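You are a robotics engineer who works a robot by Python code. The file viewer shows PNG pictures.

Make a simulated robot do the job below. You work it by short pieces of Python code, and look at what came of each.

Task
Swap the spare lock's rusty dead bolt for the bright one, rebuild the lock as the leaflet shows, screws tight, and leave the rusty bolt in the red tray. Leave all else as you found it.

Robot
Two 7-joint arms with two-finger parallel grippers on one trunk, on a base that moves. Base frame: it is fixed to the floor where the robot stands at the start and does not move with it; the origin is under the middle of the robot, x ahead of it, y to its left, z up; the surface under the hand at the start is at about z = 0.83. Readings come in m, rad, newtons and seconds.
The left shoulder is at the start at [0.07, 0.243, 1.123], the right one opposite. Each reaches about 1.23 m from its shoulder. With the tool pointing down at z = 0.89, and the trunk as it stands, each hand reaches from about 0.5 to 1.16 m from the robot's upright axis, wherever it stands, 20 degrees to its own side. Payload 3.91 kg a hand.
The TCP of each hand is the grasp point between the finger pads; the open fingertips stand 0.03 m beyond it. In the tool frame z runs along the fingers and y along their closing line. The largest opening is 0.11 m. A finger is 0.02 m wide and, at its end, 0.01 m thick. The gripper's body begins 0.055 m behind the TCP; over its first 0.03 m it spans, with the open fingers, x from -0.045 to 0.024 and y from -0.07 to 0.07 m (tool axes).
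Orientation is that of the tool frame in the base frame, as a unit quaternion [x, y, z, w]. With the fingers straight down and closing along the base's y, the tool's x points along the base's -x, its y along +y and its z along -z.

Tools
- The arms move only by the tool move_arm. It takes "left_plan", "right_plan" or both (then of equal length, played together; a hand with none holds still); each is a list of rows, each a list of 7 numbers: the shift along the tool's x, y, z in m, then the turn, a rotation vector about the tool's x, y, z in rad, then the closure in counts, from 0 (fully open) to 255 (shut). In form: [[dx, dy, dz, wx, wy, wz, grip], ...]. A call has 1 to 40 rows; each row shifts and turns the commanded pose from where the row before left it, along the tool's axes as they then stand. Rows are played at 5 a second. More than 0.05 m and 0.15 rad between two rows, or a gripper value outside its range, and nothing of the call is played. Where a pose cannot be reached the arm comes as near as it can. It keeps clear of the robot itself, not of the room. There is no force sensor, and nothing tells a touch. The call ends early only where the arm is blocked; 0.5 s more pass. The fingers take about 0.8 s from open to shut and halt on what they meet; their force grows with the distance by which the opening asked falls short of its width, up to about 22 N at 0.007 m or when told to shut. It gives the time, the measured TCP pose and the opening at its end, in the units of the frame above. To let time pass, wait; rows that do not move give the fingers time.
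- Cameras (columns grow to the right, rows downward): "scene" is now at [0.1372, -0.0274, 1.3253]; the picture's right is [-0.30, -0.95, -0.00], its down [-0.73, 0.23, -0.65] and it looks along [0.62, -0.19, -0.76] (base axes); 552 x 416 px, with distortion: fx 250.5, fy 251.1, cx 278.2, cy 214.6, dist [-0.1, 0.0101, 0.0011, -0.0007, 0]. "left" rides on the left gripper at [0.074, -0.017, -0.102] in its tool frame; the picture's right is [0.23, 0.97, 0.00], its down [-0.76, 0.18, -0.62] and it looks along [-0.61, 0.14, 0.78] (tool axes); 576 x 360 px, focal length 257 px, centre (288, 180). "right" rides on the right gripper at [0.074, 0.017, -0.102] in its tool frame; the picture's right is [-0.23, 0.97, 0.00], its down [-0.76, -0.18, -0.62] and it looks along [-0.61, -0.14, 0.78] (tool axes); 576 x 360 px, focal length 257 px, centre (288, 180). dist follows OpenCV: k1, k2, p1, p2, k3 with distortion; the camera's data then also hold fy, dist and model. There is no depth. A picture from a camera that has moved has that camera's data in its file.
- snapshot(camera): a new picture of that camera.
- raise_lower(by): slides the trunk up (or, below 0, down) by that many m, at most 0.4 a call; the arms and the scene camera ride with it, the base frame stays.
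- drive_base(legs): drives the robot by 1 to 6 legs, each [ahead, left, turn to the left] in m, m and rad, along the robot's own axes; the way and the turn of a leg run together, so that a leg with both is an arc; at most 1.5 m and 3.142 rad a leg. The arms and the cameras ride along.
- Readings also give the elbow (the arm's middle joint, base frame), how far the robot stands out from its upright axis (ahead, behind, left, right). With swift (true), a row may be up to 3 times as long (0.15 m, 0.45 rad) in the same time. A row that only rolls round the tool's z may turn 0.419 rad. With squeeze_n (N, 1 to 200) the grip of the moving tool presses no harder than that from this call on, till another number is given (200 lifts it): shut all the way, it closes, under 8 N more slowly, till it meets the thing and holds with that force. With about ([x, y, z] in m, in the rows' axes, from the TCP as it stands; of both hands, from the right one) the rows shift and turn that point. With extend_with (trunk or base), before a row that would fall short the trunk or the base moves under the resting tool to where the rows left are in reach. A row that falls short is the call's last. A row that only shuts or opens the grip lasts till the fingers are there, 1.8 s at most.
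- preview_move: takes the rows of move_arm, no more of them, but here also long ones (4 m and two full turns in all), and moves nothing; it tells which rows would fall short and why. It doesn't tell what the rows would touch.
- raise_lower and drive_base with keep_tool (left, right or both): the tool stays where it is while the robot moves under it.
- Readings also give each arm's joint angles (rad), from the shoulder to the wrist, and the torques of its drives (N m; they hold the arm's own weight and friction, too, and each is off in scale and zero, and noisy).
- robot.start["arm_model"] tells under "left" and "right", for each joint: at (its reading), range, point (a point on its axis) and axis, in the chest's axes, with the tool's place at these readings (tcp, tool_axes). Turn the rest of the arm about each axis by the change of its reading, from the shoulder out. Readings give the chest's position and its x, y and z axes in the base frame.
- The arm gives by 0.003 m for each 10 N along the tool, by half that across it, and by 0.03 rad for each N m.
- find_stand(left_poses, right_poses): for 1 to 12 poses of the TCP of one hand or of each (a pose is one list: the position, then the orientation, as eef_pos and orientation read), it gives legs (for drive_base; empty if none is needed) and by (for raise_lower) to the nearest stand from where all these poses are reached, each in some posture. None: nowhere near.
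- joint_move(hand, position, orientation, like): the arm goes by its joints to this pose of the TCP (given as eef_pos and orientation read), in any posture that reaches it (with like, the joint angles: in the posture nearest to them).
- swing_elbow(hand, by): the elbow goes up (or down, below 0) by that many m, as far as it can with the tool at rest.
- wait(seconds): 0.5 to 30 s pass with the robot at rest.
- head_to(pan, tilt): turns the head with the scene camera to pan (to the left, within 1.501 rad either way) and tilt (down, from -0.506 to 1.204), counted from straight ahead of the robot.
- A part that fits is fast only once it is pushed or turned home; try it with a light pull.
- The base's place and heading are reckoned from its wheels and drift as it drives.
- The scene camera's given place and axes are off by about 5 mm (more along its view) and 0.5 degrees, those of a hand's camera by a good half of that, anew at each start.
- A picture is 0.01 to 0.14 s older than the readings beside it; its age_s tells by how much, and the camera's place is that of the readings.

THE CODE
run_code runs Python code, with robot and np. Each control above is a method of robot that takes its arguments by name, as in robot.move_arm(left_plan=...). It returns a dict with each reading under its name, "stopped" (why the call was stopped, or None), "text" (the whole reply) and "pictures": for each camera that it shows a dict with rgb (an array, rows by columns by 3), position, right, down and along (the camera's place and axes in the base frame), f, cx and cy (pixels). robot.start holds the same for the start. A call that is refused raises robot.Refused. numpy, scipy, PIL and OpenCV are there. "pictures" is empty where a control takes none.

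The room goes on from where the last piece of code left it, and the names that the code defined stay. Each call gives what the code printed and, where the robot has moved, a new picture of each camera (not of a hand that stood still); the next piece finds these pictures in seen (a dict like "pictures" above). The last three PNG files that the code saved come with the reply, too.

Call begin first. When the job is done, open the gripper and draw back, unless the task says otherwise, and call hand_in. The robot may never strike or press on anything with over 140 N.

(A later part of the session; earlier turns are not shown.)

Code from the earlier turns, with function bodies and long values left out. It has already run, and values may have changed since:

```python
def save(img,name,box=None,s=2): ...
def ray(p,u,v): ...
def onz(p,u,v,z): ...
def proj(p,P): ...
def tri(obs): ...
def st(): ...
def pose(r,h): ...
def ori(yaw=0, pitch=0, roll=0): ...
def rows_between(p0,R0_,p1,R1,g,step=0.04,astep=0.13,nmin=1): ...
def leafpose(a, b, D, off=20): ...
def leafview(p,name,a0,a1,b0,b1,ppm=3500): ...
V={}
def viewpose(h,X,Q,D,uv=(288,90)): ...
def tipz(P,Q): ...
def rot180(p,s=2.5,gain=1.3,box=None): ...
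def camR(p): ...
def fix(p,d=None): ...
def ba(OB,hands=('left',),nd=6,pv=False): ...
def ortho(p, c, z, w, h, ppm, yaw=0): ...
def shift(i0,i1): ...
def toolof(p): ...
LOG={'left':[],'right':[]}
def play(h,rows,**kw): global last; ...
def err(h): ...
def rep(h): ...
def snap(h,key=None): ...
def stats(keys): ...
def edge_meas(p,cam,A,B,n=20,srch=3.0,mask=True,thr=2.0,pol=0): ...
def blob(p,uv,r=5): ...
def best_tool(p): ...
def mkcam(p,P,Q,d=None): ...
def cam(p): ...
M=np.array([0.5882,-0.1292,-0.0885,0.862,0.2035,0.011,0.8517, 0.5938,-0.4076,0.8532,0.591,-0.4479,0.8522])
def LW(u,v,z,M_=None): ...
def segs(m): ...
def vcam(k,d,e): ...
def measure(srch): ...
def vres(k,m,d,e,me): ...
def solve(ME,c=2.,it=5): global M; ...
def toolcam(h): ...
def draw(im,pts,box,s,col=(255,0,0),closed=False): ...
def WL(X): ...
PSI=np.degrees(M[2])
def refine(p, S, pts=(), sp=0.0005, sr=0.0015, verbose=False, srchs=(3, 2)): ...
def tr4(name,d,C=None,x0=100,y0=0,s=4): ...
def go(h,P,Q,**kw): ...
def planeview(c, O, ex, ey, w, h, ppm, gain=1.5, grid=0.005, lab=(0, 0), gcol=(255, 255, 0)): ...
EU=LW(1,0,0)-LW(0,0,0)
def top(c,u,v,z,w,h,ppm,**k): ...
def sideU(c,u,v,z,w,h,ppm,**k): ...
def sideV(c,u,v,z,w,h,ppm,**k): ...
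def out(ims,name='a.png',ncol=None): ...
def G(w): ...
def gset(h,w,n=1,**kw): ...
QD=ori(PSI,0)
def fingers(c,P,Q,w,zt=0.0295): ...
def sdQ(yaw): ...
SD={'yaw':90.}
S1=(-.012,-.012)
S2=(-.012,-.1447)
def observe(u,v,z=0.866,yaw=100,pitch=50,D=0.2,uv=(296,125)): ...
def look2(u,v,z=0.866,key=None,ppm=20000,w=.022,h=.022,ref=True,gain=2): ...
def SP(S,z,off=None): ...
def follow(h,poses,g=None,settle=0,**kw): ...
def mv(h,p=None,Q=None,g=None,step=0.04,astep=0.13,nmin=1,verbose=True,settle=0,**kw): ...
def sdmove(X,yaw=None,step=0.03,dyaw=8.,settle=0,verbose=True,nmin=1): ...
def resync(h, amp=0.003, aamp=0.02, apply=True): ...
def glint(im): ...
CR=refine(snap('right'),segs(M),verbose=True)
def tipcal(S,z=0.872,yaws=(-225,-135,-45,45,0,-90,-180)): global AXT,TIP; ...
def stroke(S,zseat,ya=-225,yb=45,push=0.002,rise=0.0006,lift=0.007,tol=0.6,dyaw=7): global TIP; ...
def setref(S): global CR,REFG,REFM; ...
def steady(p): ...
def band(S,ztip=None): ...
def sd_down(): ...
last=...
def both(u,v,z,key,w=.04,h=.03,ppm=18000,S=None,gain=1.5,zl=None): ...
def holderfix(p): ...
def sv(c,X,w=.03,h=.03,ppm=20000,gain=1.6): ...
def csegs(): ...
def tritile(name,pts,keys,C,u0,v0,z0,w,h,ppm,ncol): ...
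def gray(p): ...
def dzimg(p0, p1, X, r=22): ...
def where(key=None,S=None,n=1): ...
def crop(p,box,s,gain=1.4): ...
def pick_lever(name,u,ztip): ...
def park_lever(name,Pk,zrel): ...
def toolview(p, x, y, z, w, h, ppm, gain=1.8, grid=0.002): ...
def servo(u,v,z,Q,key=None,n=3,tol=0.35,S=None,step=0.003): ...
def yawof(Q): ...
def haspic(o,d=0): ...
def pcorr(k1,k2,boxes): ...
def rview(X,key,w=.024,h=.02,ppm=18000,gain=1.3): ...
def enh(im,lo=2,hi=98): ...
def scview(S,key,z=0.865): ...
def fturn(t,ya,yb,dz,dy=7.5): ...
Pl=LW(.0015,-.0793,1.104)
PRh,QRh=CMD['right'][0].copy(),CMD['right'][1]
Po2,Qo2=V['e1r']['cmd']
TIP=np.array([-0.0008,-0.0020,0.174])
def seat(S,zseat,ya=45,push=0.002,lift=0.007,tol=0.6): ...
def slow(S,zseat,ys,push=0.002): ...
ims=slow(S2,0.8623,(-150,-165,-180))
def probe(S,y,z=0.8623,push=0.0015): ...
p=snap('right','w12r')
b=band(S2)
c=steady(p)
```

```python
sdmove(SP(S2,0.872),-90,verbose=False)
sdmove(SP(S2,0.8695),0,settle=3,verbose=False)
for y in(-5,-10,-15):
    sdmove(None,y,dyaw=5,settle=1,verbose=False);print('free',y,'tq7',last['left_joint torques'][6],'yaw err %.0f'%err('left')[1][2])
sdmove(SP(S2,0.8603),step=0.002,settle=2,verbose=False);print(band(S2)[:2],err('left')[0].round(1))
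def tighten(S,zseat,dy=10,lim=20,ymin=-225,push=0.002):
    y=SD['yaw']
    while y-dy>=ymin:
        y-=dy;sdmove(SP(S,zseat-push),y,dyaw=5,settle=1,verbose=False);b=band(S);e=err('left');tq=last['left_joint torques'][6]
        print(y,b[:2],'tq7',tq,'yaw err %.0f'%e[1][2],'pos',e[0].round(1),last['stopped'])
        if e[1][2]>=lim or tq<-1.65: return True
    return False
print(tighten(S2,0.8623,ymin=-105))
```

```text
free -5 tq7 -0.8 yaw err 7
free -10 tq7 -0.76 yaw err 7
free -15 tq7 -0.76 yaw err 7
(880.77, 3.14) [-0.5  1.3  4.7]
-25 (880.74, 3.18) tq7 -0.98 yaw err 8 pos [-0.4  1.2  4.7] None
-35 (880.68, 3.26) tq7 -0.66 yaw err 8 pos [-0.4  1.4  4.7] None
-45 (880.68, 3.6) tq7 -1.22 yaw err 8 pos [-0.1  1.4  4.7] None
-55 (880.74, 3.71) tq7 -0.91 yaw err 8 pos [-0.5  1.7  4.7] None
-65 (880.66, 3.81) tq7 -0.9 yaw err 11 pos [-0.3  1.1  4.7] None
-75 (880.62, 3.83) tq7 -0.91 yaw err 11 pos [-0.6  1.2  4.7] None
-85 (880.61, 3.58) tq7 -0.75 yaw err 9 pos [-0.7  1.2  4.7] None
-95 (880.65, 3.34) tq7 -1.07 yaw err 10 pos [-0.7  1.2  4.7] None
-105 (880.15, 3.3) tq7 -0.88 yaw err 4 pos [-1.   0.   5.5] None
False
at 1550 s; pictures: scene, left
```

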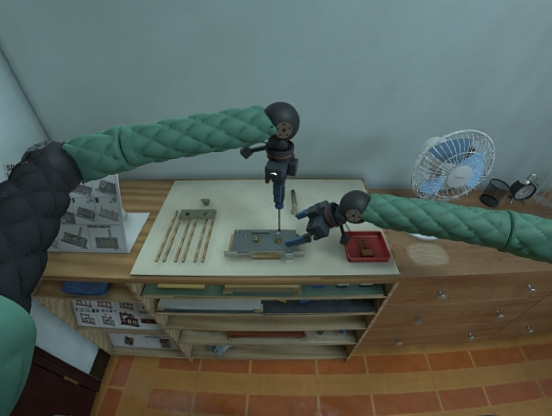

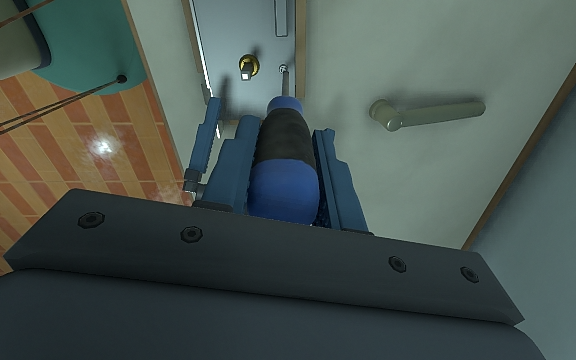

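```python
sdmove(SP(S2,0.874),step=0.002,settle=2);snap('left','w13');b=band(S2);print(b[:2])
out([crop(V[k],(230,40,340,230),2.6,1.6) for k in['w11','w12l','w13']]+[b[2]],'b.png')
tipcal(S2,z=0.874,yaws=(-135,-180,-225,-90,-45,45,0))
```

```text
left cmd [ 0.5629 -0.2761  1.0445] err mm [0.  1.6 0.1] mrad [ 2. -3.  4.] open 0.0292 elb [0.47 0.22 1.21] j7 -0.43 t 1551.5
(889.22, 2.72)
x [ 2.   0.4  0.3  2.1  2.4 -0.4  0.1] fit [ 0.77 -0.46  1.44] res [ 0.1 -0.5  0.5 -0.2  0.7 -0.  -0.5] dz [ 0.5 -1.2 -0.8  0.2  0.3 -0.2  0.3]
TIP [-0.0018  0.0004  0.1706]
at 1567 s; pictures: scene, left, b.png
```

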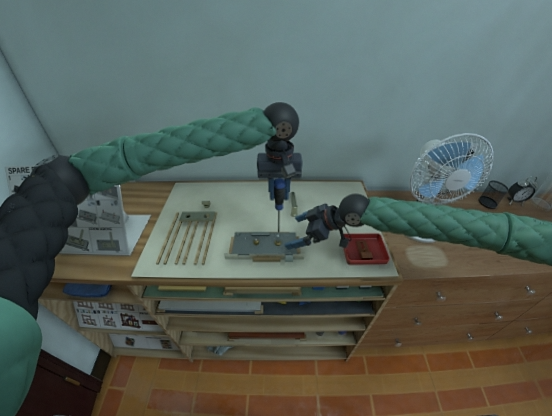

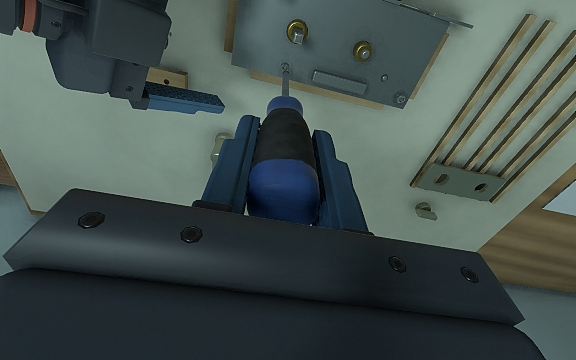

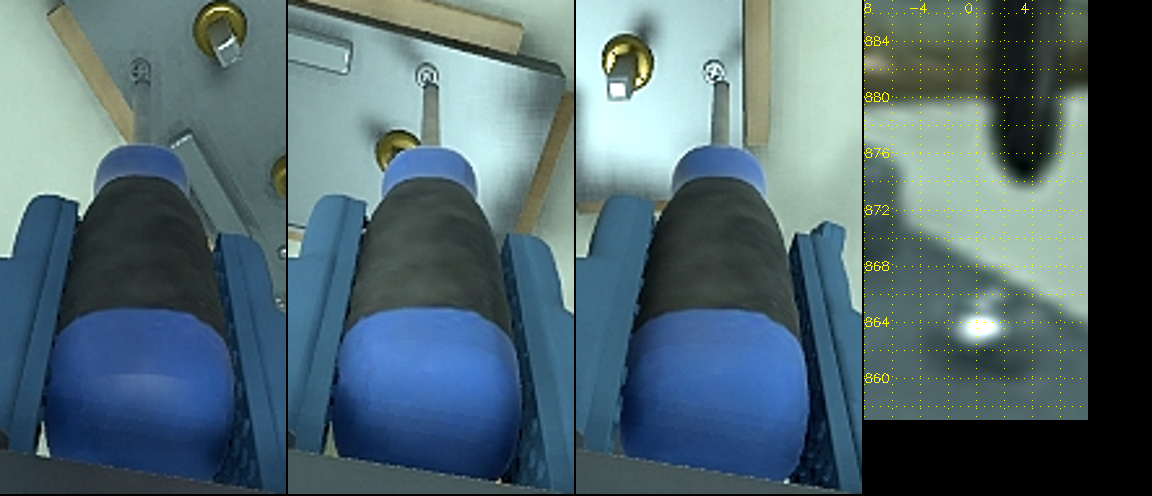

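```python
def hover(S,z,yaw):
    sdmove(SP(S,z),yaw,settle=3,verbose=False);b=band(S)
    p=snap('left');c=refine(p,segs(M));t_=WL(c['tool'][0]+c['tool'][1].apply(TIP))*1000
    print('hover',yaw,b[:2],'tip by left cam',t_.round(1));return b,c
b,c=hover(S2,0.8685,0)
sdmove(SP(S2,0.8612),step=0.0015,settle=2,verbose=False);b1=band(S2);print(b1[:2],err('left')[0].round(1))
out([b[2],top(c,S2[0],S2[1],.865,.02,.02,18000,gain=2.2),b1[2]],'a.png')
```

```text
hover 0 (883.97, 1.41) tip by left cam [ -11.3 -145.4  868.7]
(878.55, 0.44) [-0.3  1.1  3.4]
at 1569 s; pictures: scene, left, a.png
```

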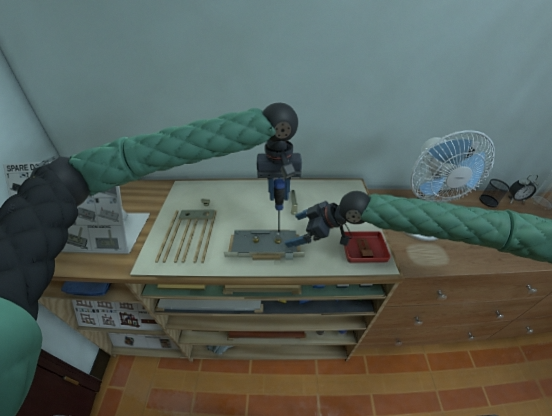

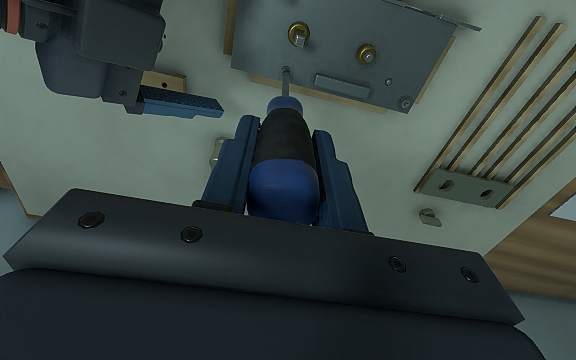

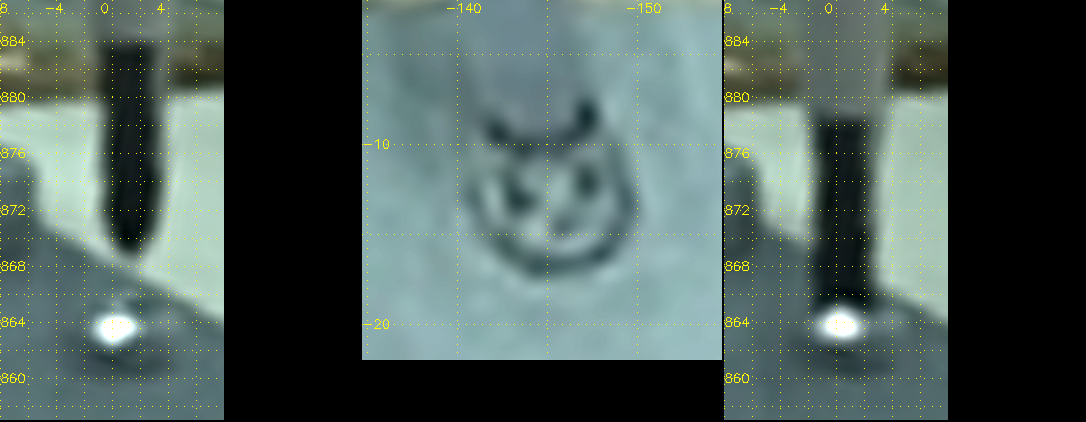

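```python
print(tighten(S2,0.8623,ymin=-130,lim=23,push=0.0016))
```

```text
-10 (878.5, 0.15) tq7 -0.6 yaw err 3 pos [-0.3  0.7  2.7] None
-20 (878.56, 0.19) tq7 -0.81 yaw err 12 pos [-0.   1.   2.5] None
-30 (878.04, 0.3) tq7 -0.7 yaw err 6 pos [0.2 1.  2.2] None
-40 (877.37, 0.38) tq7 -0.54 yaw err 9 pos [-0.8  0.5  1.8] None
-50 (877.44, 0.43) tq7 -1.95 yaw err 35 pos [-1.1  0.7  1.7] None
True
at 1573 s; pictures: scene, left
```

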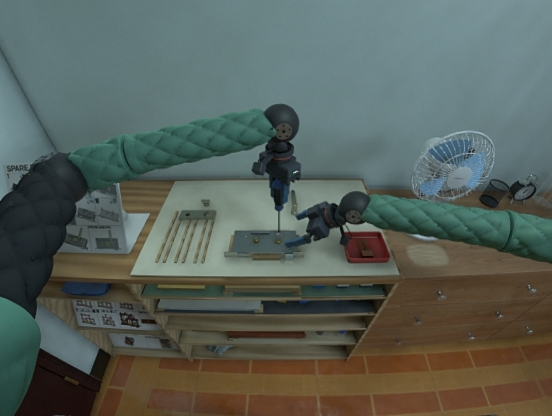

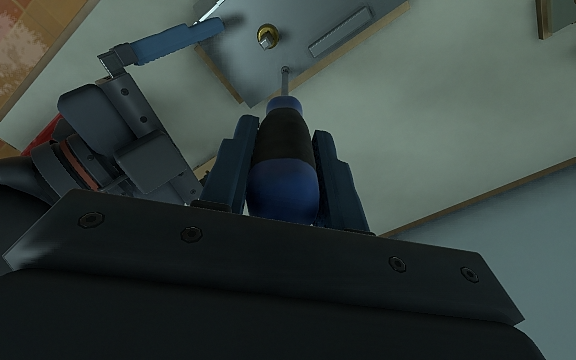

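```python
def release(S,zseat,back=9):
    sdmove(SP(S,zseat-0.001),SD['yaw']+back,dyaw=3,settle=2,verbose=False);print('unloaded',err('left')[1].round(0),last['left_joint torques'][6])
    for dz in(0.002,0.004,0.008):
        sdmove(SP(S,zseat+dz),step=0.0015,settle=1,verbose=False);b=band(S);print(' lift',dz,b[:2],'zerr %.1f'%err('left')[0][2])
        if b[0]<(zseat+dz+.015)*1000-1.8: print('stuck?');return False
    return True
print(release(S2,0.8623))
b=band(S2);out([b[2]],'a.png')
```

```text
unloaded [6. 4. 6.] -0.77
 lift 0.002 (879.58, 0.98) zerr 0.0
 lift 0.004 (881.04, 1.22) zerr -0.6
 lift 0.008 (885.97, 1.19) zerr 0.0
True
at 1576 s; pictures: scene, left, a.png
```

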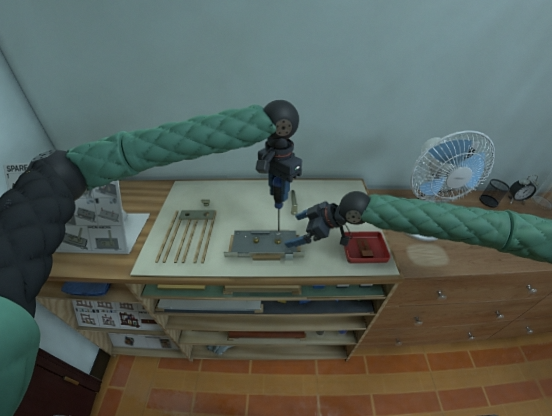

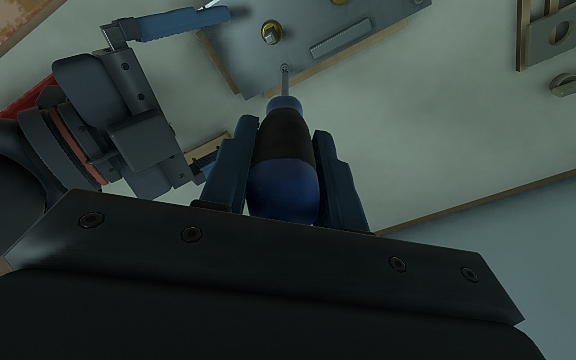

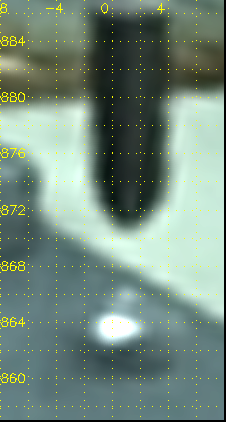

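```python
sdmove(SP(S2,0.94),step=0.015)
sdmove(LW(.05,.04,.95),0,step=0.03)
Po1,Qo1=V['e5r']['cmd']
go('right',Po2+[0,0,0.06],Qo2,step=0.015)
go('right',LW(-.09,-.15,0.975),ori(PSI+48,48))
go('right',Po1+[0,0,0.06],Qo1)
go('right',Po1,Qo1,step=0.01,settle=2)
print(last['right_joint angles'])
setref(S1)
OFF=np.array([0.0,-0.0012,0])
sdmove(SP(S1,0.93),0,step=0.015)
sdmove(SP(S1,0.876),0,step=0.008,settle=2)
b,c=hover(S1,0.8745,0)
out([b[2],top(c,S1[0],S1[1],.869,.02,.02,18000,gain=2.2)],'a.png')
```

```text
left cmd [ 0.5629 -0.2762  1.1106] err mm [-0.8  0.6 -0.5] mrad [5. 2. 6.] open 0.0303 elb [0.47 0.21 1.21] j7 0.69 t 1577.9
left cmd [ 0.6412 -0.0956  1.1206] err mm [-1.5  2.1 -0.8] mrad [-0. -1.  4.] open 0.0303 elb [0.4  0.35 1.23] j7 1.09 t 1580.3
right cmd [ 0.5384 -0.3368  0.9632] err mm [-0.6  1.4 -1.5] mrad [ 0. -1. -2.] open 0.1097 elb [ 0.21 -0.9   1.12] j7 -0.10 t 1582.1
right cmd [ 0.4845 -0.2721  0.975 ] err mm [-0.1  1.1  0.1] mrad [-4. -4. -4.] open 0.1097 elb [ 0.25 -0.85  1.06] j7 0.79 t 1583.9
right cmd [ 0.5134 -0.1666  0.9654] err mm [3.  0.1 1.1] mrad [-5. -1. -8.] open 0.1097 elb [ 0.34 -0.7   1.01] j7 1.20 t 1585.3
right cmd [ 0.5134 -0.1666  0.9055] err mm [ 2.1  2.  -0.4] mrad [-3. -1. -5.] open 0.1097 elb [ 0.33 -0.71  0.98] j7 1.22 t 1587.0
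[1.049, 0.476, -1.457, 2.19, 0.319, -1.419, 1.215]
refine [-0.2  1.1  0.3 -0.9 -0.4  1.5] n 35 med 0.52
left cmd [ 0.5746 -0.143   1.1006] err mm [-1.3  1.9 -0.3] mrad [-2. -1.  4.] open 0.0303 elb [0.42 0.33 1.21] j7 1.26 t 1588.7
left cmd [ 0.5746 -0.143   1.0466] err mm [-2.   1.8 -0.3] mrad [-2. -1.  4.] open 0.0303 elb [0.41 0.33 1.18] j7 1.25 t 1590.5
hover 0 (889.53, -0.86) tip by left cam [-13.6 -11.4 874.4]
at 1591 s; pictures: scene, right, left, a.png
```

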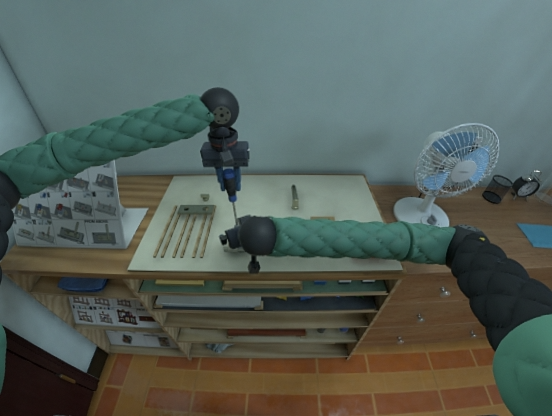

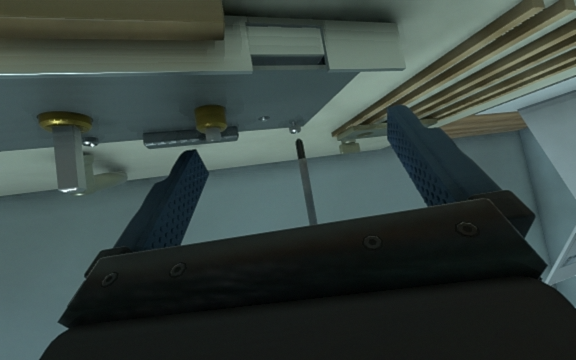

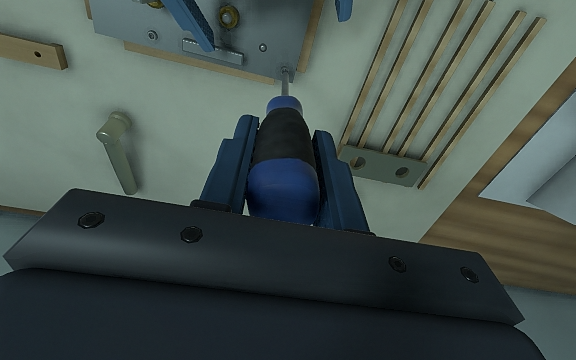

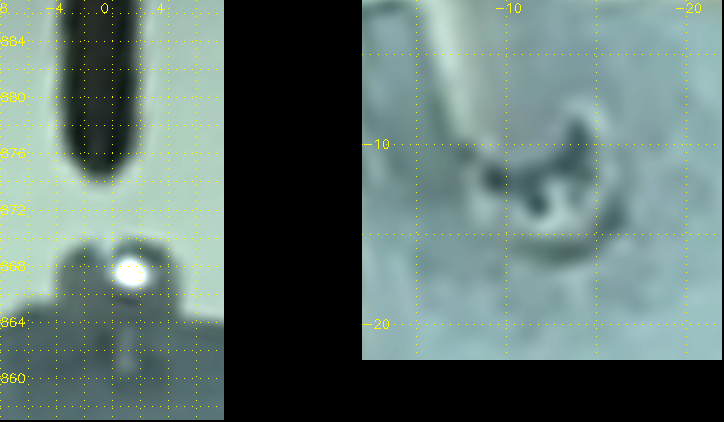

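```python
sdmove(SP(S1,0.895),0,step=0.008)
resync('left')
OFF=np.array([0.0,-0.0005,0])
sdmove(SP(S1,0.876),0,step=0.008,settle=2)
tipcal(S1,z=0.875,yaws=(0,-90,-180,-225,-135,-45,45))
ims=[]
for y in(45,0,-90):
    b,c=hover(S1,0.8735,y);ims+=[top(c,S1[0],S1[1],.869,.02,.02,18000,gain=2.2),b[2]]
out(ims[::2]+ims[1::2],'a.png',3);print(last['left_opening'])
```

```text
left cmd [ 0.5747 -0.143   1.0656] err mm [-2.6  2.6 -0.5] mrad [-2. -1.  4.] open 0.0303 elb [0.41 0.33 1.2 ] j7 1.25 t 1592.4
left resync [-1.5  0.9 -0.5 -0.4  0.3  6.4] sd [0.4 0.6 0.9 3.  2.6 2.6]
left cmd [ 0.5747 -0.1423  1.0466] err mm [ 0.9  0.5 -0.7] mrad [-4.  1.  5.] open 0.0301 elb [0.41 0.33 1.18] j7 1.25 t 1600.1
x [ 0.7  0.4  0.6 -0.4 -1.  -0.2  0.5] fit [ 0.12  0.06 -0.37] res [ 0.2  0.5  0.8 -0.4 -0.7 -0.4  0. ] dz [0.3 0.8 0.4 0.8 0.6 0.8 0.1]
TIP [-0.0018  0.      0.17  ]
hover 45 (888.57, 0.34) tip by left cam [-12.4 -11.9 873.7]
hover 0 (888.93, -0.01) tip by left cam [-12.  -11.6 873.6]
hover -90 (888.69, -0.01) tip by left cam [-12.4 -12.6 874. ]
0.0301
at 1623 s; pictures: scene, left, a.png
```

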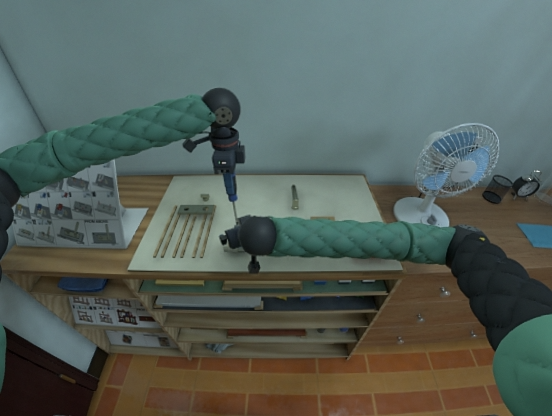

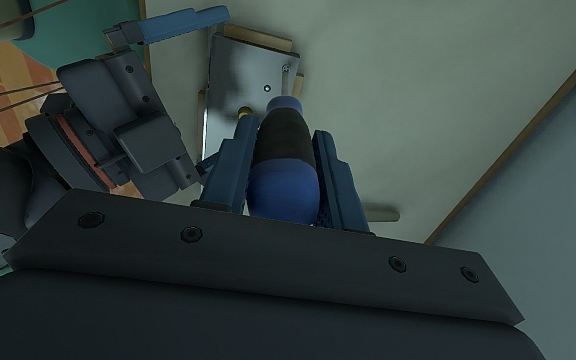

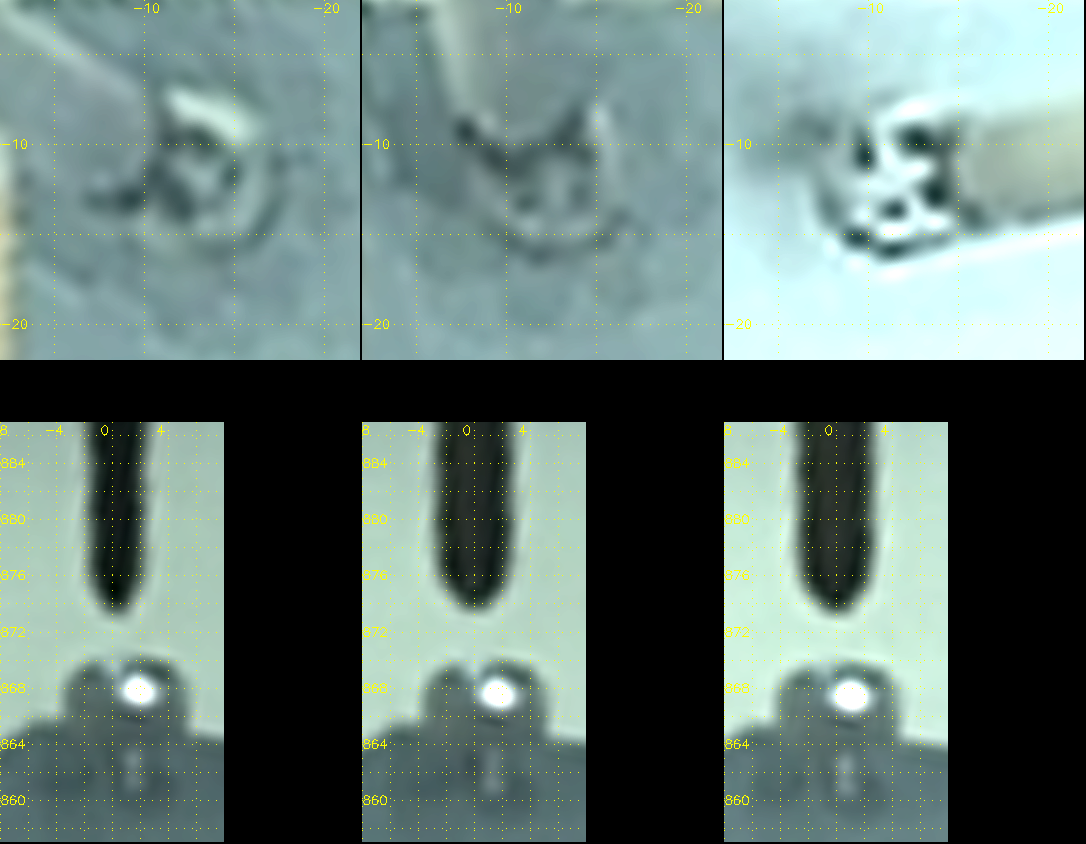

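```python
OFF=np.array([0.0005,-0.0010,0])
def seat2(S,zseat,x0,ya=45,push=0.0018,lift=0.007,tol=0.65):
    sdmove(SP(S,zseat+lift),ya,dyaw=8.5,settle=4,verbose=False);b0=band(S)
    if abs(b0[1]-x0)>1.7:
        sdmove(None,settle=4,verbose=False);b0=band(S)
        if abs(b0[1]-x0)>1.7: print('off centre',b0[:2]);return False,b0
    sdmove(SP(S,zseat-push*.7),step=0.0018,settle=1,verbose=False);b1=band(S);y=ya;exp=(zseat+.015)*1000
    while b1[0]-exp>tol and abs(y-ya)<100 and abs(b1[1]-x0)<1.5:
        y-=12;sdmove(SP(S,zseat-push*.7),y,dyaw=5,settle=1,verbose=False);b1=band(S);print(' seek',y,b1[:2])
    ok=b1[0]-exp<=tol and abs(b1[1]-x0)<1.5
    print('above',b0[:2],'seat',b1[:2],ok)
    if not ok: sdmove(SP(S,zseat+lift),step=0.002,verbose=False)
    return ok,b1
def stroke2(S,zseat,x0,ya=45,yb=-225,push=0.0018):
    ok,b1=seat2(S,zseat,x0,ya,push)
    if not ok: return False,b1[2],zseat
    z=b1[0]/1000-.015-0.0008*(SD['yaw']-yb)/360
    sdmove(SP(S,z-push),yb,dyaw=7,settle=1,verbose=False);b2=band(S)
    print('   end',b2[:2],'tq',last['left_joint torques'][6],'yaw err %.0f'%err('left')[1][2],'open',last['left_opening'],'elb',last['left_elbow'][2])
    sdmove(SP(S,z-push*.5),yb+3,settle=0,verbose=False)
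    sdmove(SP(S,z+0.007),step=0.002,settle=1,verbose=False);b3=band(S);print('   lifted',b3[:2],'zerr %.1f'%err('left')[0][2])
    return b3[0]>(z+.022)*1000-1.8,b3[2],b2[0]/1000-.015
zs=0.8663;allim=[]
for i in range(2):
    ok,im,zs=stroke2(S1,zs,0.8);print(ok,round(zs,4));allim.append(im)
    if not ok:break
out(allim,'a.png')
```

```text
seek 33 (882.13, 0.82)
 seek 21 (882.27, 0.29)
 seek 9 (881.33, 0.87)
above (887.84, -0.29) seat (881.33, 0.87) True
   end (880.63, 0.64) tq -0.98 yaw err -6 open 0.0299 elb 1.2034
   lifted (887.66, 0.71) zerr 0.3
True 0.8656
above (887.34, 1.56) seat (880.43, 0.35) True
   end (879.98, 0.78) tq -1.0 yaw err -1 open 0.0297 elb 1.2026
   lifted (886.66, 0.41) zerr -0.2
True 0.865
at 1660 s; pictures: scene, left, a.png
```

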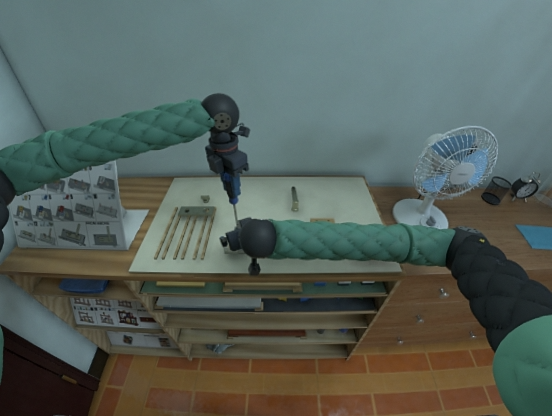

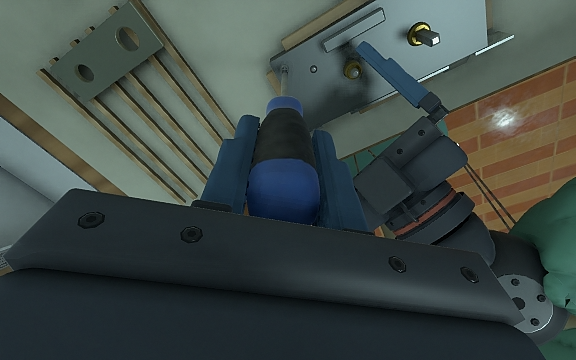

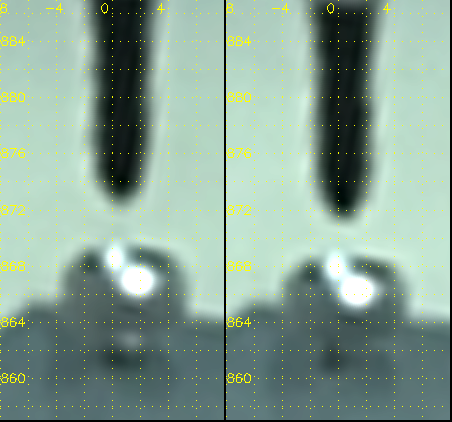

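```python
allim=[]
for i in range(3):
    ok,im,zs=stroke2(S1,zs,0.7);print(ok,round(zs,4));allim.append(im)
    if not ok:break
out(allim,'a.png')
```

```text
above (886.59, 1.88) seat (879.66, -0.43) True
   end (879.21, 0.2) tq -0.68 yaw err -1 open 0.0292 elb 1.2015
   lifted (885.96, 0.83) zerr -0.9
True 0.8642
above (886.43, 1.46) seat (879.3, 0.36) True
   end (878.63, 0.53) tq -0.78 yaw err 1 open 0.0293 elb 1.2039
   lifted (885.96, 0.85) zerr -0.9
True 0.8636
above (885.47, 1.32) seat (878.79, 0.48) True
   end (878.01, 0.48) tq -0.97 yaw err 5 open 0.0292 elb 1.2041
   lifted (885.1, 0.91) zerr -0.4
True 0.863
at 1716 s; pictures: scene, a.png
```

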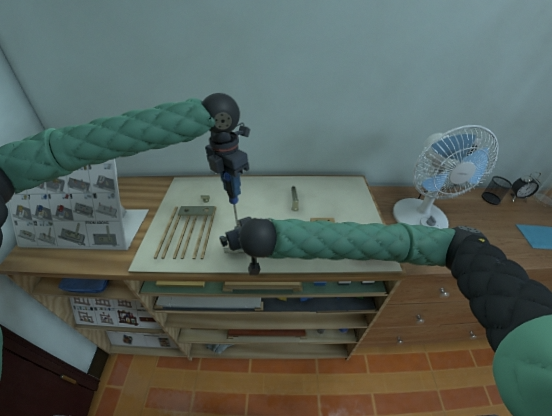

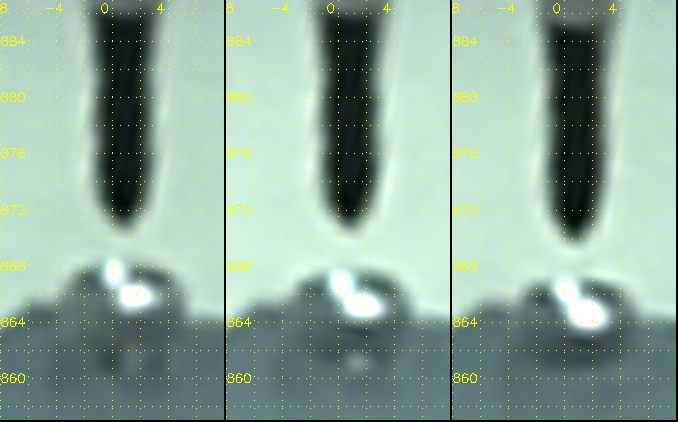

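```python
ok,b1=seat2(S1,zs,0.6)
if ok:
    t=tighten(S1,zs-0.0003,dy=30,lim=22,push=0.0016);print('tight',t)
    print(release(S1,0.8625,back=8 if t else 4))
    out([band(S1)[2]],'a.png')
```

```text
above (885.13, 1.86) seat (878.09, 0.58) True
15 (877.98, 0.15) tq7 -0.73 yaw err 12 pos [ 0.6 -0.2  3.4] None
-15 (877.93, 0.19) tq7 -1.09 yaw err 6 pos [ 0.7 -0.2  3.4] None
-45 (877.91, 0.2) tq7 -0.79 yaw err 6 pos [-0.1 -0.1  3.3] None
-75 (877.86, 0.56) tq7 -0.81 yaw err 11 pos [ 1.5 -0.9  1.2] None
-105 (877.67, -0.07) tq7 -1.08 yaw err 5 pos [ 1.3 -0.7  1.1] None
-135 (877.63, 0.57) tq7 -0.95 yaw err 11 pos [-0.5 -1.   2. ] None
-165 (877.77, 0.76) tq7 -0.84 yaw err 16 pos [-0.5 -0.4  2. ] None
-195 (877.44, 0.46) tq7 -1.04 yaw err 5 pos [-0.7 -0.7  1.9] None
-225 (877.43, 0.44) tq7 -0.89 yaw err 10 pos [0.4 0.7 0.7] None
tight False
unloaded [3. 1. 6.] -0.95
 lift 0.002 (879.33, 0.15) zerr 0.5
 lift 0.004 (881.42, 0.41) zerr -0.1
 lift 0.008 (886.07, 0.3) zerr 0.6
True
at 1744 s; pictures: scene, a.png
```

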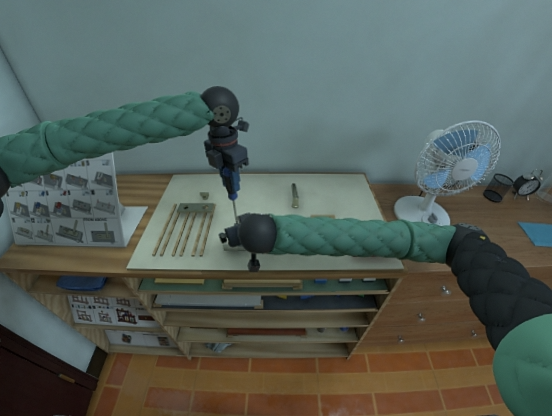

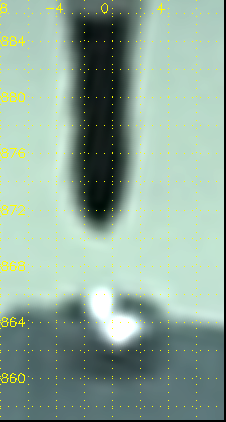

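```python
ok,b1=seat2(S1,0.8625,0.5)
if ok:
    t=tighten(S1,0.8624,dy=15,lim=31,push=0.0018);print('tight',t,last['left_opening'])
```

```text
off centre (884.76, 2.67)
at 1753 s; pictures: scene, left
```

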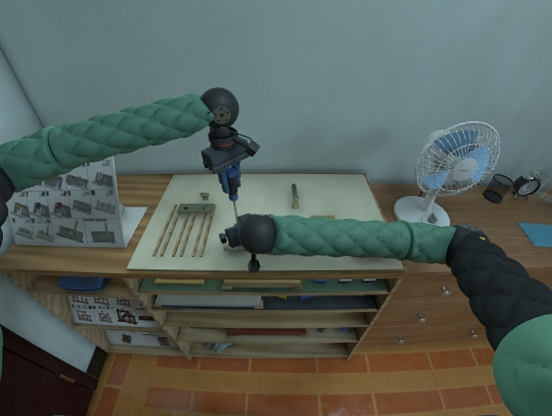

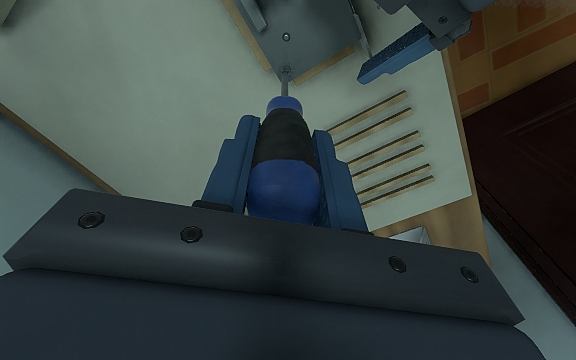

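```python
sdmove(SP(S1,0.89),step=0.008)
resync('left')
sdmove(SP(S1,0.873),step=0.008,settle=2)
tipcal(S1,z=0.872,yaws=(45,-45,-135,-225,-180,-90,0))
ims=[]
for y in(0,45):
    b,c=hover(S1,0.8695,y);ims+=[top(c,S1[0],S1[1],.865,.02,.02,18000,gain=2.2),b[2]]
out(ims,'a.png');print(last['left_opening'])
```

```text
left cmd [ 0.5751 -0.1428  1.06  ] err mm [ 0.4 -0.4  0.1] mrad [-6. -2. 11.] open 0.0292 elb [0.41 0.34 1.21] j7 2.05 t 1754.0
left resync [-0.1 -0.4  0.3 -2.  -1.6 12.5] sd [0.8 0.5 0.9 2.8 1.8 1.8]
left cmd [ 0.5752 -0.1428  1.043 ] err mm [-0.8 -0.1  0.1] mrad [-2. -2.  2.] open 0.0292 elb [0.41 0.33 1.2 ] j7 2.04 t 1761.4
x [ 1.4  0.  -0.  -0.2 -0.3  0.3  1.1] fit [ 0.39  0.1  -0.72] res [ 0.4 -0.6  0.3 -0.3 -0.1  0.2  0.1] dz [ 0.5 -0.1  0.3 -0.1 -0.  -0.8 -0.5]
TIP [-0.0017 -0.0007  0.1701]
hover 0 (884.43, 0.03) tip by left cam [-12.1 -12.1 869. ]
hover 45 (884.69, -0.06) tip by left cam [-12.5 -12.1 869.1]
0.0292
at 1782 s; pictures: scene, a.png
```

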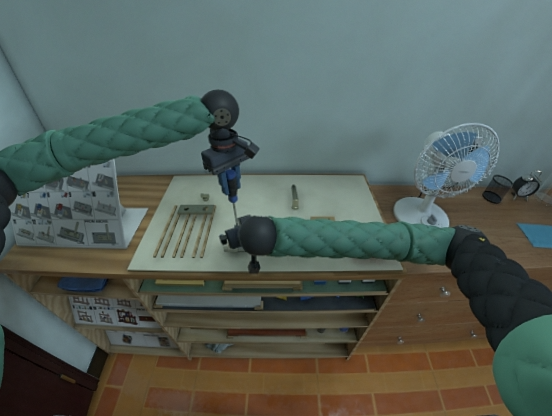

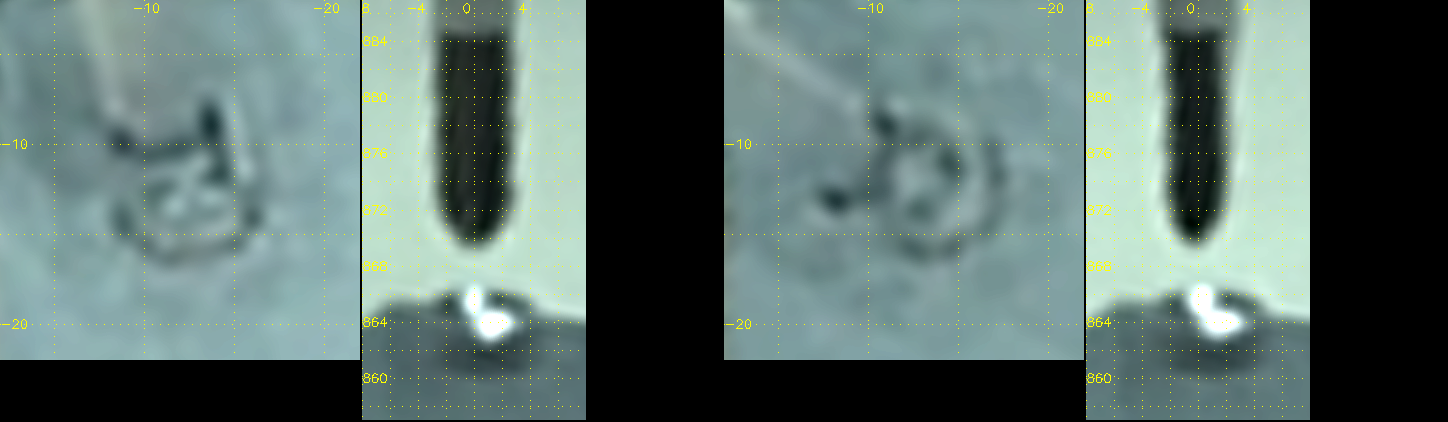

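```python
OFF=np.array([0.0008,-0.0013,0])
ok,b1=seat2(S1,0.8625,0.5)
if ok:
    t=tighten(S1,0.8624,dy=15,lim=26,push=0.0018);print('tight',t,last['left_opening'])
```

```text
seek 33 (877.39, 0.4)
above (884.97, 0.54) seat (877.39, 0.4) True
18 (877.7, 0.86) tq7 -0.96 yaw err 2 pos [ 0.7 -0.5  1. ] None
3 (877.3, 0.22) tq7 -1.05 yaw err -3 pos [ 0.7 -0.2  1. ] None
-12 (877.4, 0.47) tq7 -0.93 yaw err 0 pos [ 0.3 -0.1  1. ] None
-27 (877.27, -0.18) tq7 -0.85 yaw err 1 pos [ 0.8 -0.2  1. ] None
-42 (877.33, 0.48) tq7 -1.15 yaw err 2 pos [ 0.1 -0.3  1.1] None
-57 (877.38, 0.43) tq7 -0.93 yaw err 3 pos [1.  0.3 2.1] None
-72 (877.37, 0.4) tq7 -1.01 yaw err 9 pos [1.1 0.4 2. ] None
-87 (877.84, 1.08) tq7 -0.93 yaw err 9 pos [0.8 0.8 2. ] None
-102 (877.52, 0.78) tq7 -1.22 yaw err 10 pos [1.1 0.6 2. ] None
-117 (877.61, 0.83) tq7 -1.3 yaw err 7 pos [0.7 0.5 2. ] None
-132 (877.37, 0.46) tq7 -1.1 yaw err 8 pos [0.8 0.4 2. ] None
-147 (877.51, 0.42) tq7 -1.18 yaw err 11 pos [1.2 0.7 2. ] None
-162 (877.41, 0.58) tq7 -1.5 yaw err 20 pos [0.9 0.3 2. ] None
-177 (877.45, 0.5) tq7 -1.28 yaw err 13 pos [ 1.4 -0.2  2. ] None
-192 (877.36, 0.45) tq7 -1.51 yaw err 20 pos [1.2 0.1 2. ] None
-207 (877.41, 0.59) tq7 -1.53 yaw err 23 pos [1.5 0.7 2. ] None
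-222 (877.47, 0.82) tq7 -1.38 yaw err 28 pos [1.5 0.7 2. ] None
tight True 0.0292
at 1803 s; pictures: scene, left
```

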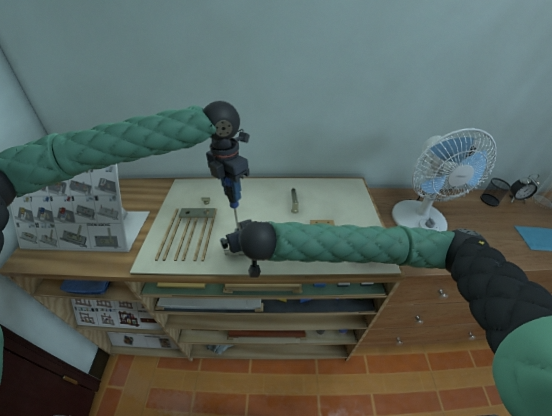

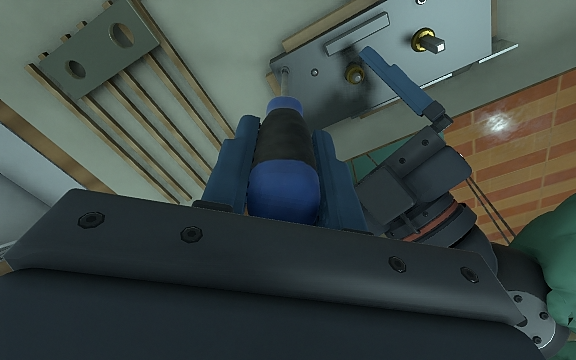

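```python
print(release(S1,0.8624,back=8))
n=0
for i,(P,Q,e,r) in enumerate(LOG['left']):
    w=WL(P)*1000
    if 1025<w[2]<1050 and abs(w[0]+12)<8 and (abs(w[1]+144.7)<8 or abs(w[1]+12)<8):
        n+=1
        if n<150: print(i,yawof(Q)[0],int(w[1]),round(w[2],1),'ez %.1f rz %.0f'%(e[2],r[2]),end=' | ')
```

```text
unloaded [ 2. -4.  2.] -0.87
 lift 0.002 (879.53, 0.32) zerr -0.7
 lift 0.004 (882.0, 0.87) zerr -1.3
 lift 0.008 (886.62, 0.86) zerr -0.6
True
80 45 -144 1046.0 ez 0.2 rz -4 | 81 135 -144 1046.0 ez -0.4 rz 1 | 82 135 -144 1045.0 ez 0.5 rz 1 | 83 135 -144 1036.0 ez 1.4 rz 1 | 84 45 -144 1036.5 ez 1.4 rz 1 | 85 45 -144 1045.5 ez -0.3 rz -2 | 86 135 -144 1046.1 ez -0.9 rz -1 | 87 135 -144 1037.1 ez 1.2 rz 4 | 88 45 -144 1037.7 ez 1.5 rz -4 | 89 45 -144 1046.7 ez 1.0 rz -4 | 90 135 -144 1046.6 ez 0.9 rz -5 | 91 135 -144 1037.6 ez 1.9 rz -1 | 92 45 -144 1038.2 ez 1.8 rz -2 | 93 45 -144 1047.2 ez -0.3 rz -0 | 94 135 -144 1047.1 ez 0.6 rz -1 | 95 135 -144 1038.1 ez 1.8 rz -1 | 96 45 -144 1038.7 ez 1.1 rz 2 | 97 45 -144 1047.7 ez 0.2 rz -2 | 100 180 -12 1043.0 ez 0.3 rz -7 | 101 180 -12 1043.0 ez 0.3 rz -7 | 102 180 -11 1033.5 ez 5.9 rz -5 | 103 180 -12 1043.0 ez -0.6 rz -5 | 104 -90 -12 1043.0 ez 0.8 rz -4 | 105 -90 -12 1048.0 ez 0.7 rz -4 | 106 0 -12 1048.0 ez -0.8 rz 4 | 107 45 -12 1048.0 ez 0.1 rz -2 | 108 -45 -12 1048.0 ez 0.1 rz 1 | 109 -135 -12 1048.0 ez 0.7 rz -2 | 110 135 -12 1048.0 ez -0.4 rz -1 | 111 180 -11 1048.0 ez -0.9 rz -5 | 112 180 -11 1048.0 ez -0.6 rz -6 | 113 135 -11 1048.0 ez -0.1 rz -3 | 114 -135 -11 1048.0 ez -1.3 rz -3 | 115 -45 -11 1048.0 ez 0.3 rz -1 | 116 45 -11 1048.0 ez -0.2 rz -2 | 117 0 -11 1048.0 ez -0.2 rz -2 | 118 -90 -11 1048.0 ez -0.2 rz -2 | 119 180 -11 1048.0 ez -0.3 rz -4 | 120 180 -11 1043.0 ez -0.0 rz -2 | 121 180 -12 1043.0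 ez 1.0 rz -2 | 122 180 -12 1034.0 ez 1.6 rz -2 | 123 45 -12 1034.5 ez 2.8 rz -8 | 124 45 -13 1043.5 ez -0.1 rz -8 | 125 135 -13 1043.5 ez 0.1 rz -7 | 126 135 -12 1034.5 ez 2.1 rz -1 | 127 45 -12 1035.1 ez 2.0 rz -4 | 128 45 -13 1044.1 ez -0.5 rz -6 | 129 135 -13 1044.0 ez -0.2 rz -5 | 130 135 -13 1035.0 ez 2.1 rz -5 | 131 45 -13 1035.6 ez 2.2 rz 0 | 132 45 -12 1044.6 ez -0.3 rz -4 | 134 45 -12 1048.0 ez -0.1 rz -2 | 135 135 -13 1044.7 ez -0.4 rz -7 | 136 135 -13 1035.7 ez 1.5 rz -3 | 137 45 -12 1036.3 ez 1.2 rz -2 | 138 45 -12 1045.3 ez -0.2 rz -4 | 139 135 -13 1046.3 ez -0.3 rz -5 | 140 135 -13 1037.3 ez 2.4 rz -3 | 141 135 -13 1047.3 ez 0.5 rz -5 | 152 135 -12 1048.0 ez 0.2 rz 3 | 153 135 -12 1048.0 ez 0.3 rz 3 | 154 -135 -12 1048.0 ez -0.9 rz 4 | 155 -45 -12 1048.0 ez 0.1 rz 6 | 156 45 -12 1048.0 ez -0.0 rz 4 | 157 0 -12 1048.0 ez -0.1 rz -1 | 158 -90 -12 1048.0 ez 0.1 rz -0 | 159 180 -12 1048.0 ez 0.3 rz 4 | 160 135 -12 1048.0 ez 0.3 rz -1 | 161 135 -12 1043.8 ez -0.9 rz 1 | 162 -135 -12 1043.8 ez -0.5 rz 1 | 163 -45 -12 1043.8 ez 0.4 rz 3 | 164 45 -13 1043.8 ez -0.5 rz 4 | 165 0 -13 1043.8 ez 1.3 rz 3 | 166 -90 -12 1043.8 ez 0.2 rz -1 | 167 180 -12 1043.8 ez -1.0 rz 1 | 168 135 -12 1043.8 ez -0.8 rz 1 | 169 135 -13 1034.7 ez 2.6 rz 1 | 170 150 -13 1035.5 ez 0.4 rz -0 | 171 45 -12 1035.3 ez 1.5 rz 7 | 172 45 -13 1044.3 ez -0.9 rz 2 | 173 135 -12 1044.4 ez -0.2 rz -1 | 174 135 -11 1034.7 ez 2.6 rz 0 | 175 45 -12 1035.3 ez 2.5 rz 7 | 176 45 -12 1044.3 ez 0.1 rz 2 | 177 135 -12 1044.4 ez -0.8 rz -1 | 178 135 -12 1035.4 ez 1.9 rz 1 | 179 45 -12 1036.0 ez 1.7 rz 2 | 180 45 -11 1045.0 ez -0.7 rz -2 | 181 135 -11 1045.2 ez -0.5 rz 1 | 182 135 -12 1035.7 ez 2.4 rz 0 | 183 45 -12 1036.3 ez -0.2 rz 4 | 184 45 -11 1045.3 ez -0.7 rz 2 | 508 0 -144 1045.6 ez -0.4 rz 1 | 509 -90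 -144 1045.6 ez -0.5 rz 4 | 510 180 -144 1045.6 ez -0.7 rz -2 | 511 135 -144 1045.6 ez 0.0 rz 1 | 512 -135 -144 1045.6 ez -0.7 rz -0 | 513 -45 -144 1045.6 ez 0.6 rz -3 | 514 45 -144 1045.6 ez -0.3 rz 4 | 515 45 -146 1042.9 ez -0.6 rz 7 | 516 0 -146 1042.9 ez -0.9 rz 3 | 517 -90 -146 1042.9 ez 0.9 rz -0 | 518 45 -146 1043.6 ez 0.3 rz 2 | 519 45 -146 1034.7 ez 3.8 rz 2 | 520 30 -146 1035.5 ez 3.1 rz 6 | 521 15 -146 1035.5 ez 1.1 rz -4 | 522 135 -146 1034.1 ez 1.7 rz -3 | 523 135 -146 1043.1 ez 0.1 rz 2 | 524 45 -146 1043.5 ez -0.4 rz -7 | 525 45 -146 1034.4 ez 2.5 rz -2 | 526 135 -146 1033.8 ez 2.2 rz -3 | 527 135 -146 1042.8 ez 0.2 rz -3 | 528 45 -146 1042.9 ez -0.4 rz -2 | 529 45 -146 1033.6 ez 3.1 rz -2 | 530 135 -146 1033.0 ez 2.1 rz 3 | 531 135 -146 1042.0 ez -0.8 rz 2 | 532 45 -146 1042.1 ez -1.0 rz -2 | 533 45 -146 1033.4 ez 1.6 rz -2 | 534 135 -146 1032.8 ez 1.9 rz -1 | 535 135 -146 1041.8 ez -0.1 rz 2 | 536 45 -146 1041.9 ez 0.7 rz 0 | 537 45 -146 1034.5 ez 1.7 rz -0 | 538 135 -146 1033.9 ez 0.5 rz -1 | 539 135 -146 1042.9 ez -0.7 rz -1 | 540 135 -146 1044.7 ez -0.4 rz -1 | 541 180 -146 1044.7 ez -0.1 rz -2 | 542 -135 -146 1044.7 ez -0.2 rz -3 | 543 -90 -146 1044.7 ez -0.3 rz 2 | 544 -45 -146 1044.7 ez -0.2 rz -1 | 545 0 -146 1044.7 ez -0.6 rz -3 | 546 45 -146 1044.7 ez -0.8 rz 2 | 547 45 -146 1040.9 ez 0.8 rz 2 | 548 45 -146 1031.8 ez 2.3 rz 2 | 549 135 -146 1031.2 ez 1.3 rz 1 | 550 135 -146 1040.2 ez 0.4 rz 1 | 551 45 -146 1040.0 ez 0.3 rz -4 | 552 45 -146 1031.0 ez 1.7 rz 2 | 553 15 -146 1030.8 ez 2.7 rz 2 | 554 -15 -146 1030.8 ez 1.7 rz 5 | 555 -45 -146 1030.8 ez 1.7 rz 10 | 556 -75 -146 1030.8 ez 1.7 rz 11 | 557 -105 -146 1030.8 ez 1.8 rz 11 | 558 -135 -146 1030.8 ez 1.8 rz 13 | 559 -150 -146 1030.8 ez 2.0 rz 17 | 560 -165 -146 1030.8 ez 2.0 rz 18 | 561 180 -146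 1030.8 ez 2.0 rz 22 | 562 180 -146 1040.0 ez -2.9 rz 10 | 563 165 -146 1040.0 ez -3.0 rz 16 | 564 150 -146 1040.0 ez -2.4 rz 20 |
at 1807 s; pictures: scene, left
```

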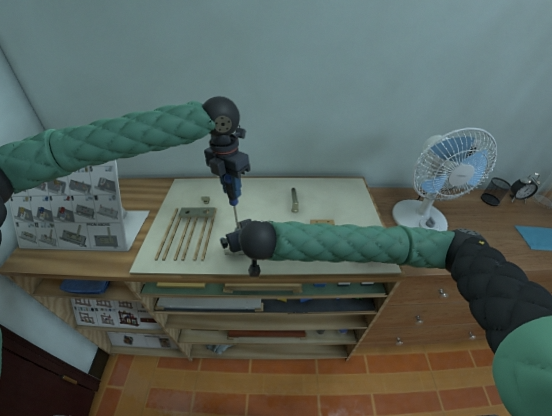

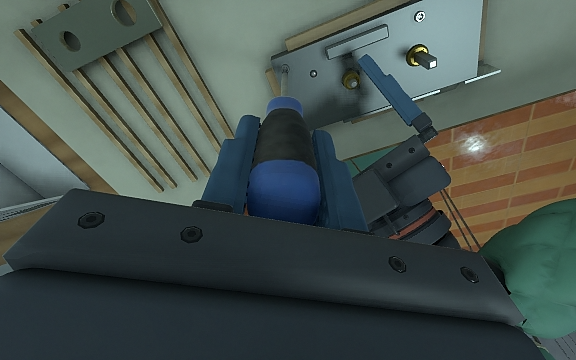

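```python
sdmove(SP(S1,0.94),step=0.015)
sdmove(LW(.05,.04,.95),-110,step=0.03)
sdmove(None,0)
go('right',Po1+[0,0,0.065],Qo1,step=0.015)
go('right',LW(-.09,-.15,0.975),ori(PSI+48,48))
go('right',LW(-.03,-.25,0.97),Qo2,g=G(0.06))
go('right',LW(-.03,-.27,1.03),ori(PSI+80,70))
go('right',PRh+QRh.apply([0,0,-0.08]),QRh,settle=1)
print(last['right_joint angles'])
resync('right')
go('right',PRh+QRh.apply([0,0,-0.08]),QRh,settle=1)
go('left',Pl+EU*-0.0007+[0,0,-0.0012],QD,step=0.02,settle=2)
snap('right','x0r');snap('left','x0l')
out([crop(V[k],(200,0,400,230),2.4,1.6) for k in['w9r','x0r']],'a.png')
pcorr('w9r','x0r',[(260,60,320,120)])
```

```text
left cmd [ 0.5754 -0.1431  1.1101] err mm [-0.   0.8  1.6] mrad [ 2. -4.  2.] open 0.0292 elb [0.42 0.33 1.24] j7 -2.48 t 1807.9
left cmd [ 0.6412 -0.0957  1.1202] err mm [ 0.7  1.6 -1.2] mrad [-3.  1.  6.] open 0.0292 elb [0.41 0.34 1.24] j7 -0.83 t 1810.9
left cmd [ 0.6412 -0.0957  1.1202] err mm [0.8 1.3 1.1] mrad [-2. -2.  3.] open 0.0292 elb [0.41 0.35 1.25] j7 1.09 t 1814.3
right cmd [ 0.5134 -0.1666  0.9705] err mm [ 0.9  1.8 -0.2] mrad [-5. -3. -6.] open 0.1097 elb [ 0.35 -0.71  1.01] j7 1.19 t 1816.2
right cmd [ 0.4844 -0.272   0.975 ] err mm [-0.6  0.1  0.8] mrad [-2. -3. -4.] open 0.1097 elb [ 0.25 -0.85  1.06] j7 0.79 t 1818.1
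right cmd [ 0.5351 -0.3772  0.97  ] err mm [-0.4  1.6  1.2] mrad [ 2. -1. -4.] open 0.0604 elb [ 0.18 -0.92  1.13] j7 -0.21 t 1819.9
right cmd [ 0.5332 -0.3971  1.03  ] err mm [ 0.8  1.6 -0.5] mrad [ 4. -1. -5.] open 0.0604 elb [ 0.13 -0.93  1.1 ] j7 -0.88 t 1821.2
right cmd [ 0.5713 -0.3097  1.05  ] err mm [-1.3  1.2  0.9] mrad [2. 2. 1.] open 0.0604 elb [ 0.19 -0.85  0.98] j7 -1.28 t 1822.4
[0.866, 0.813, -0.998, 1.948, 2.47, -0.637, -1.276]
right resync [ 0.   1.6  0.   2.5 -1.6 -2.4] sd [0.5 0.7 0.5 3.  1.8 2.1]
right cmd [ 0.5713 -0.3097  1.05  ] err mm [-0.6  0.5  0.4] mrad [ 3. -0. -1.] open 0.0604 elb [ 0.2  -0.85  0.98] j7 -1.28 t 1829.6
left cmd [ 0.5813 -0.2099  1.1028] err mm [-0.3  0.3  0.4] mrad [ 6.  2. -1.] open 0.0292 elb [0.45 0.27 1.24] j7 1.31 t 1832.4
(260, 60) [-0.48  1.11] 0.95
at 1832 s; pictures: scene, right, left, a.png
```

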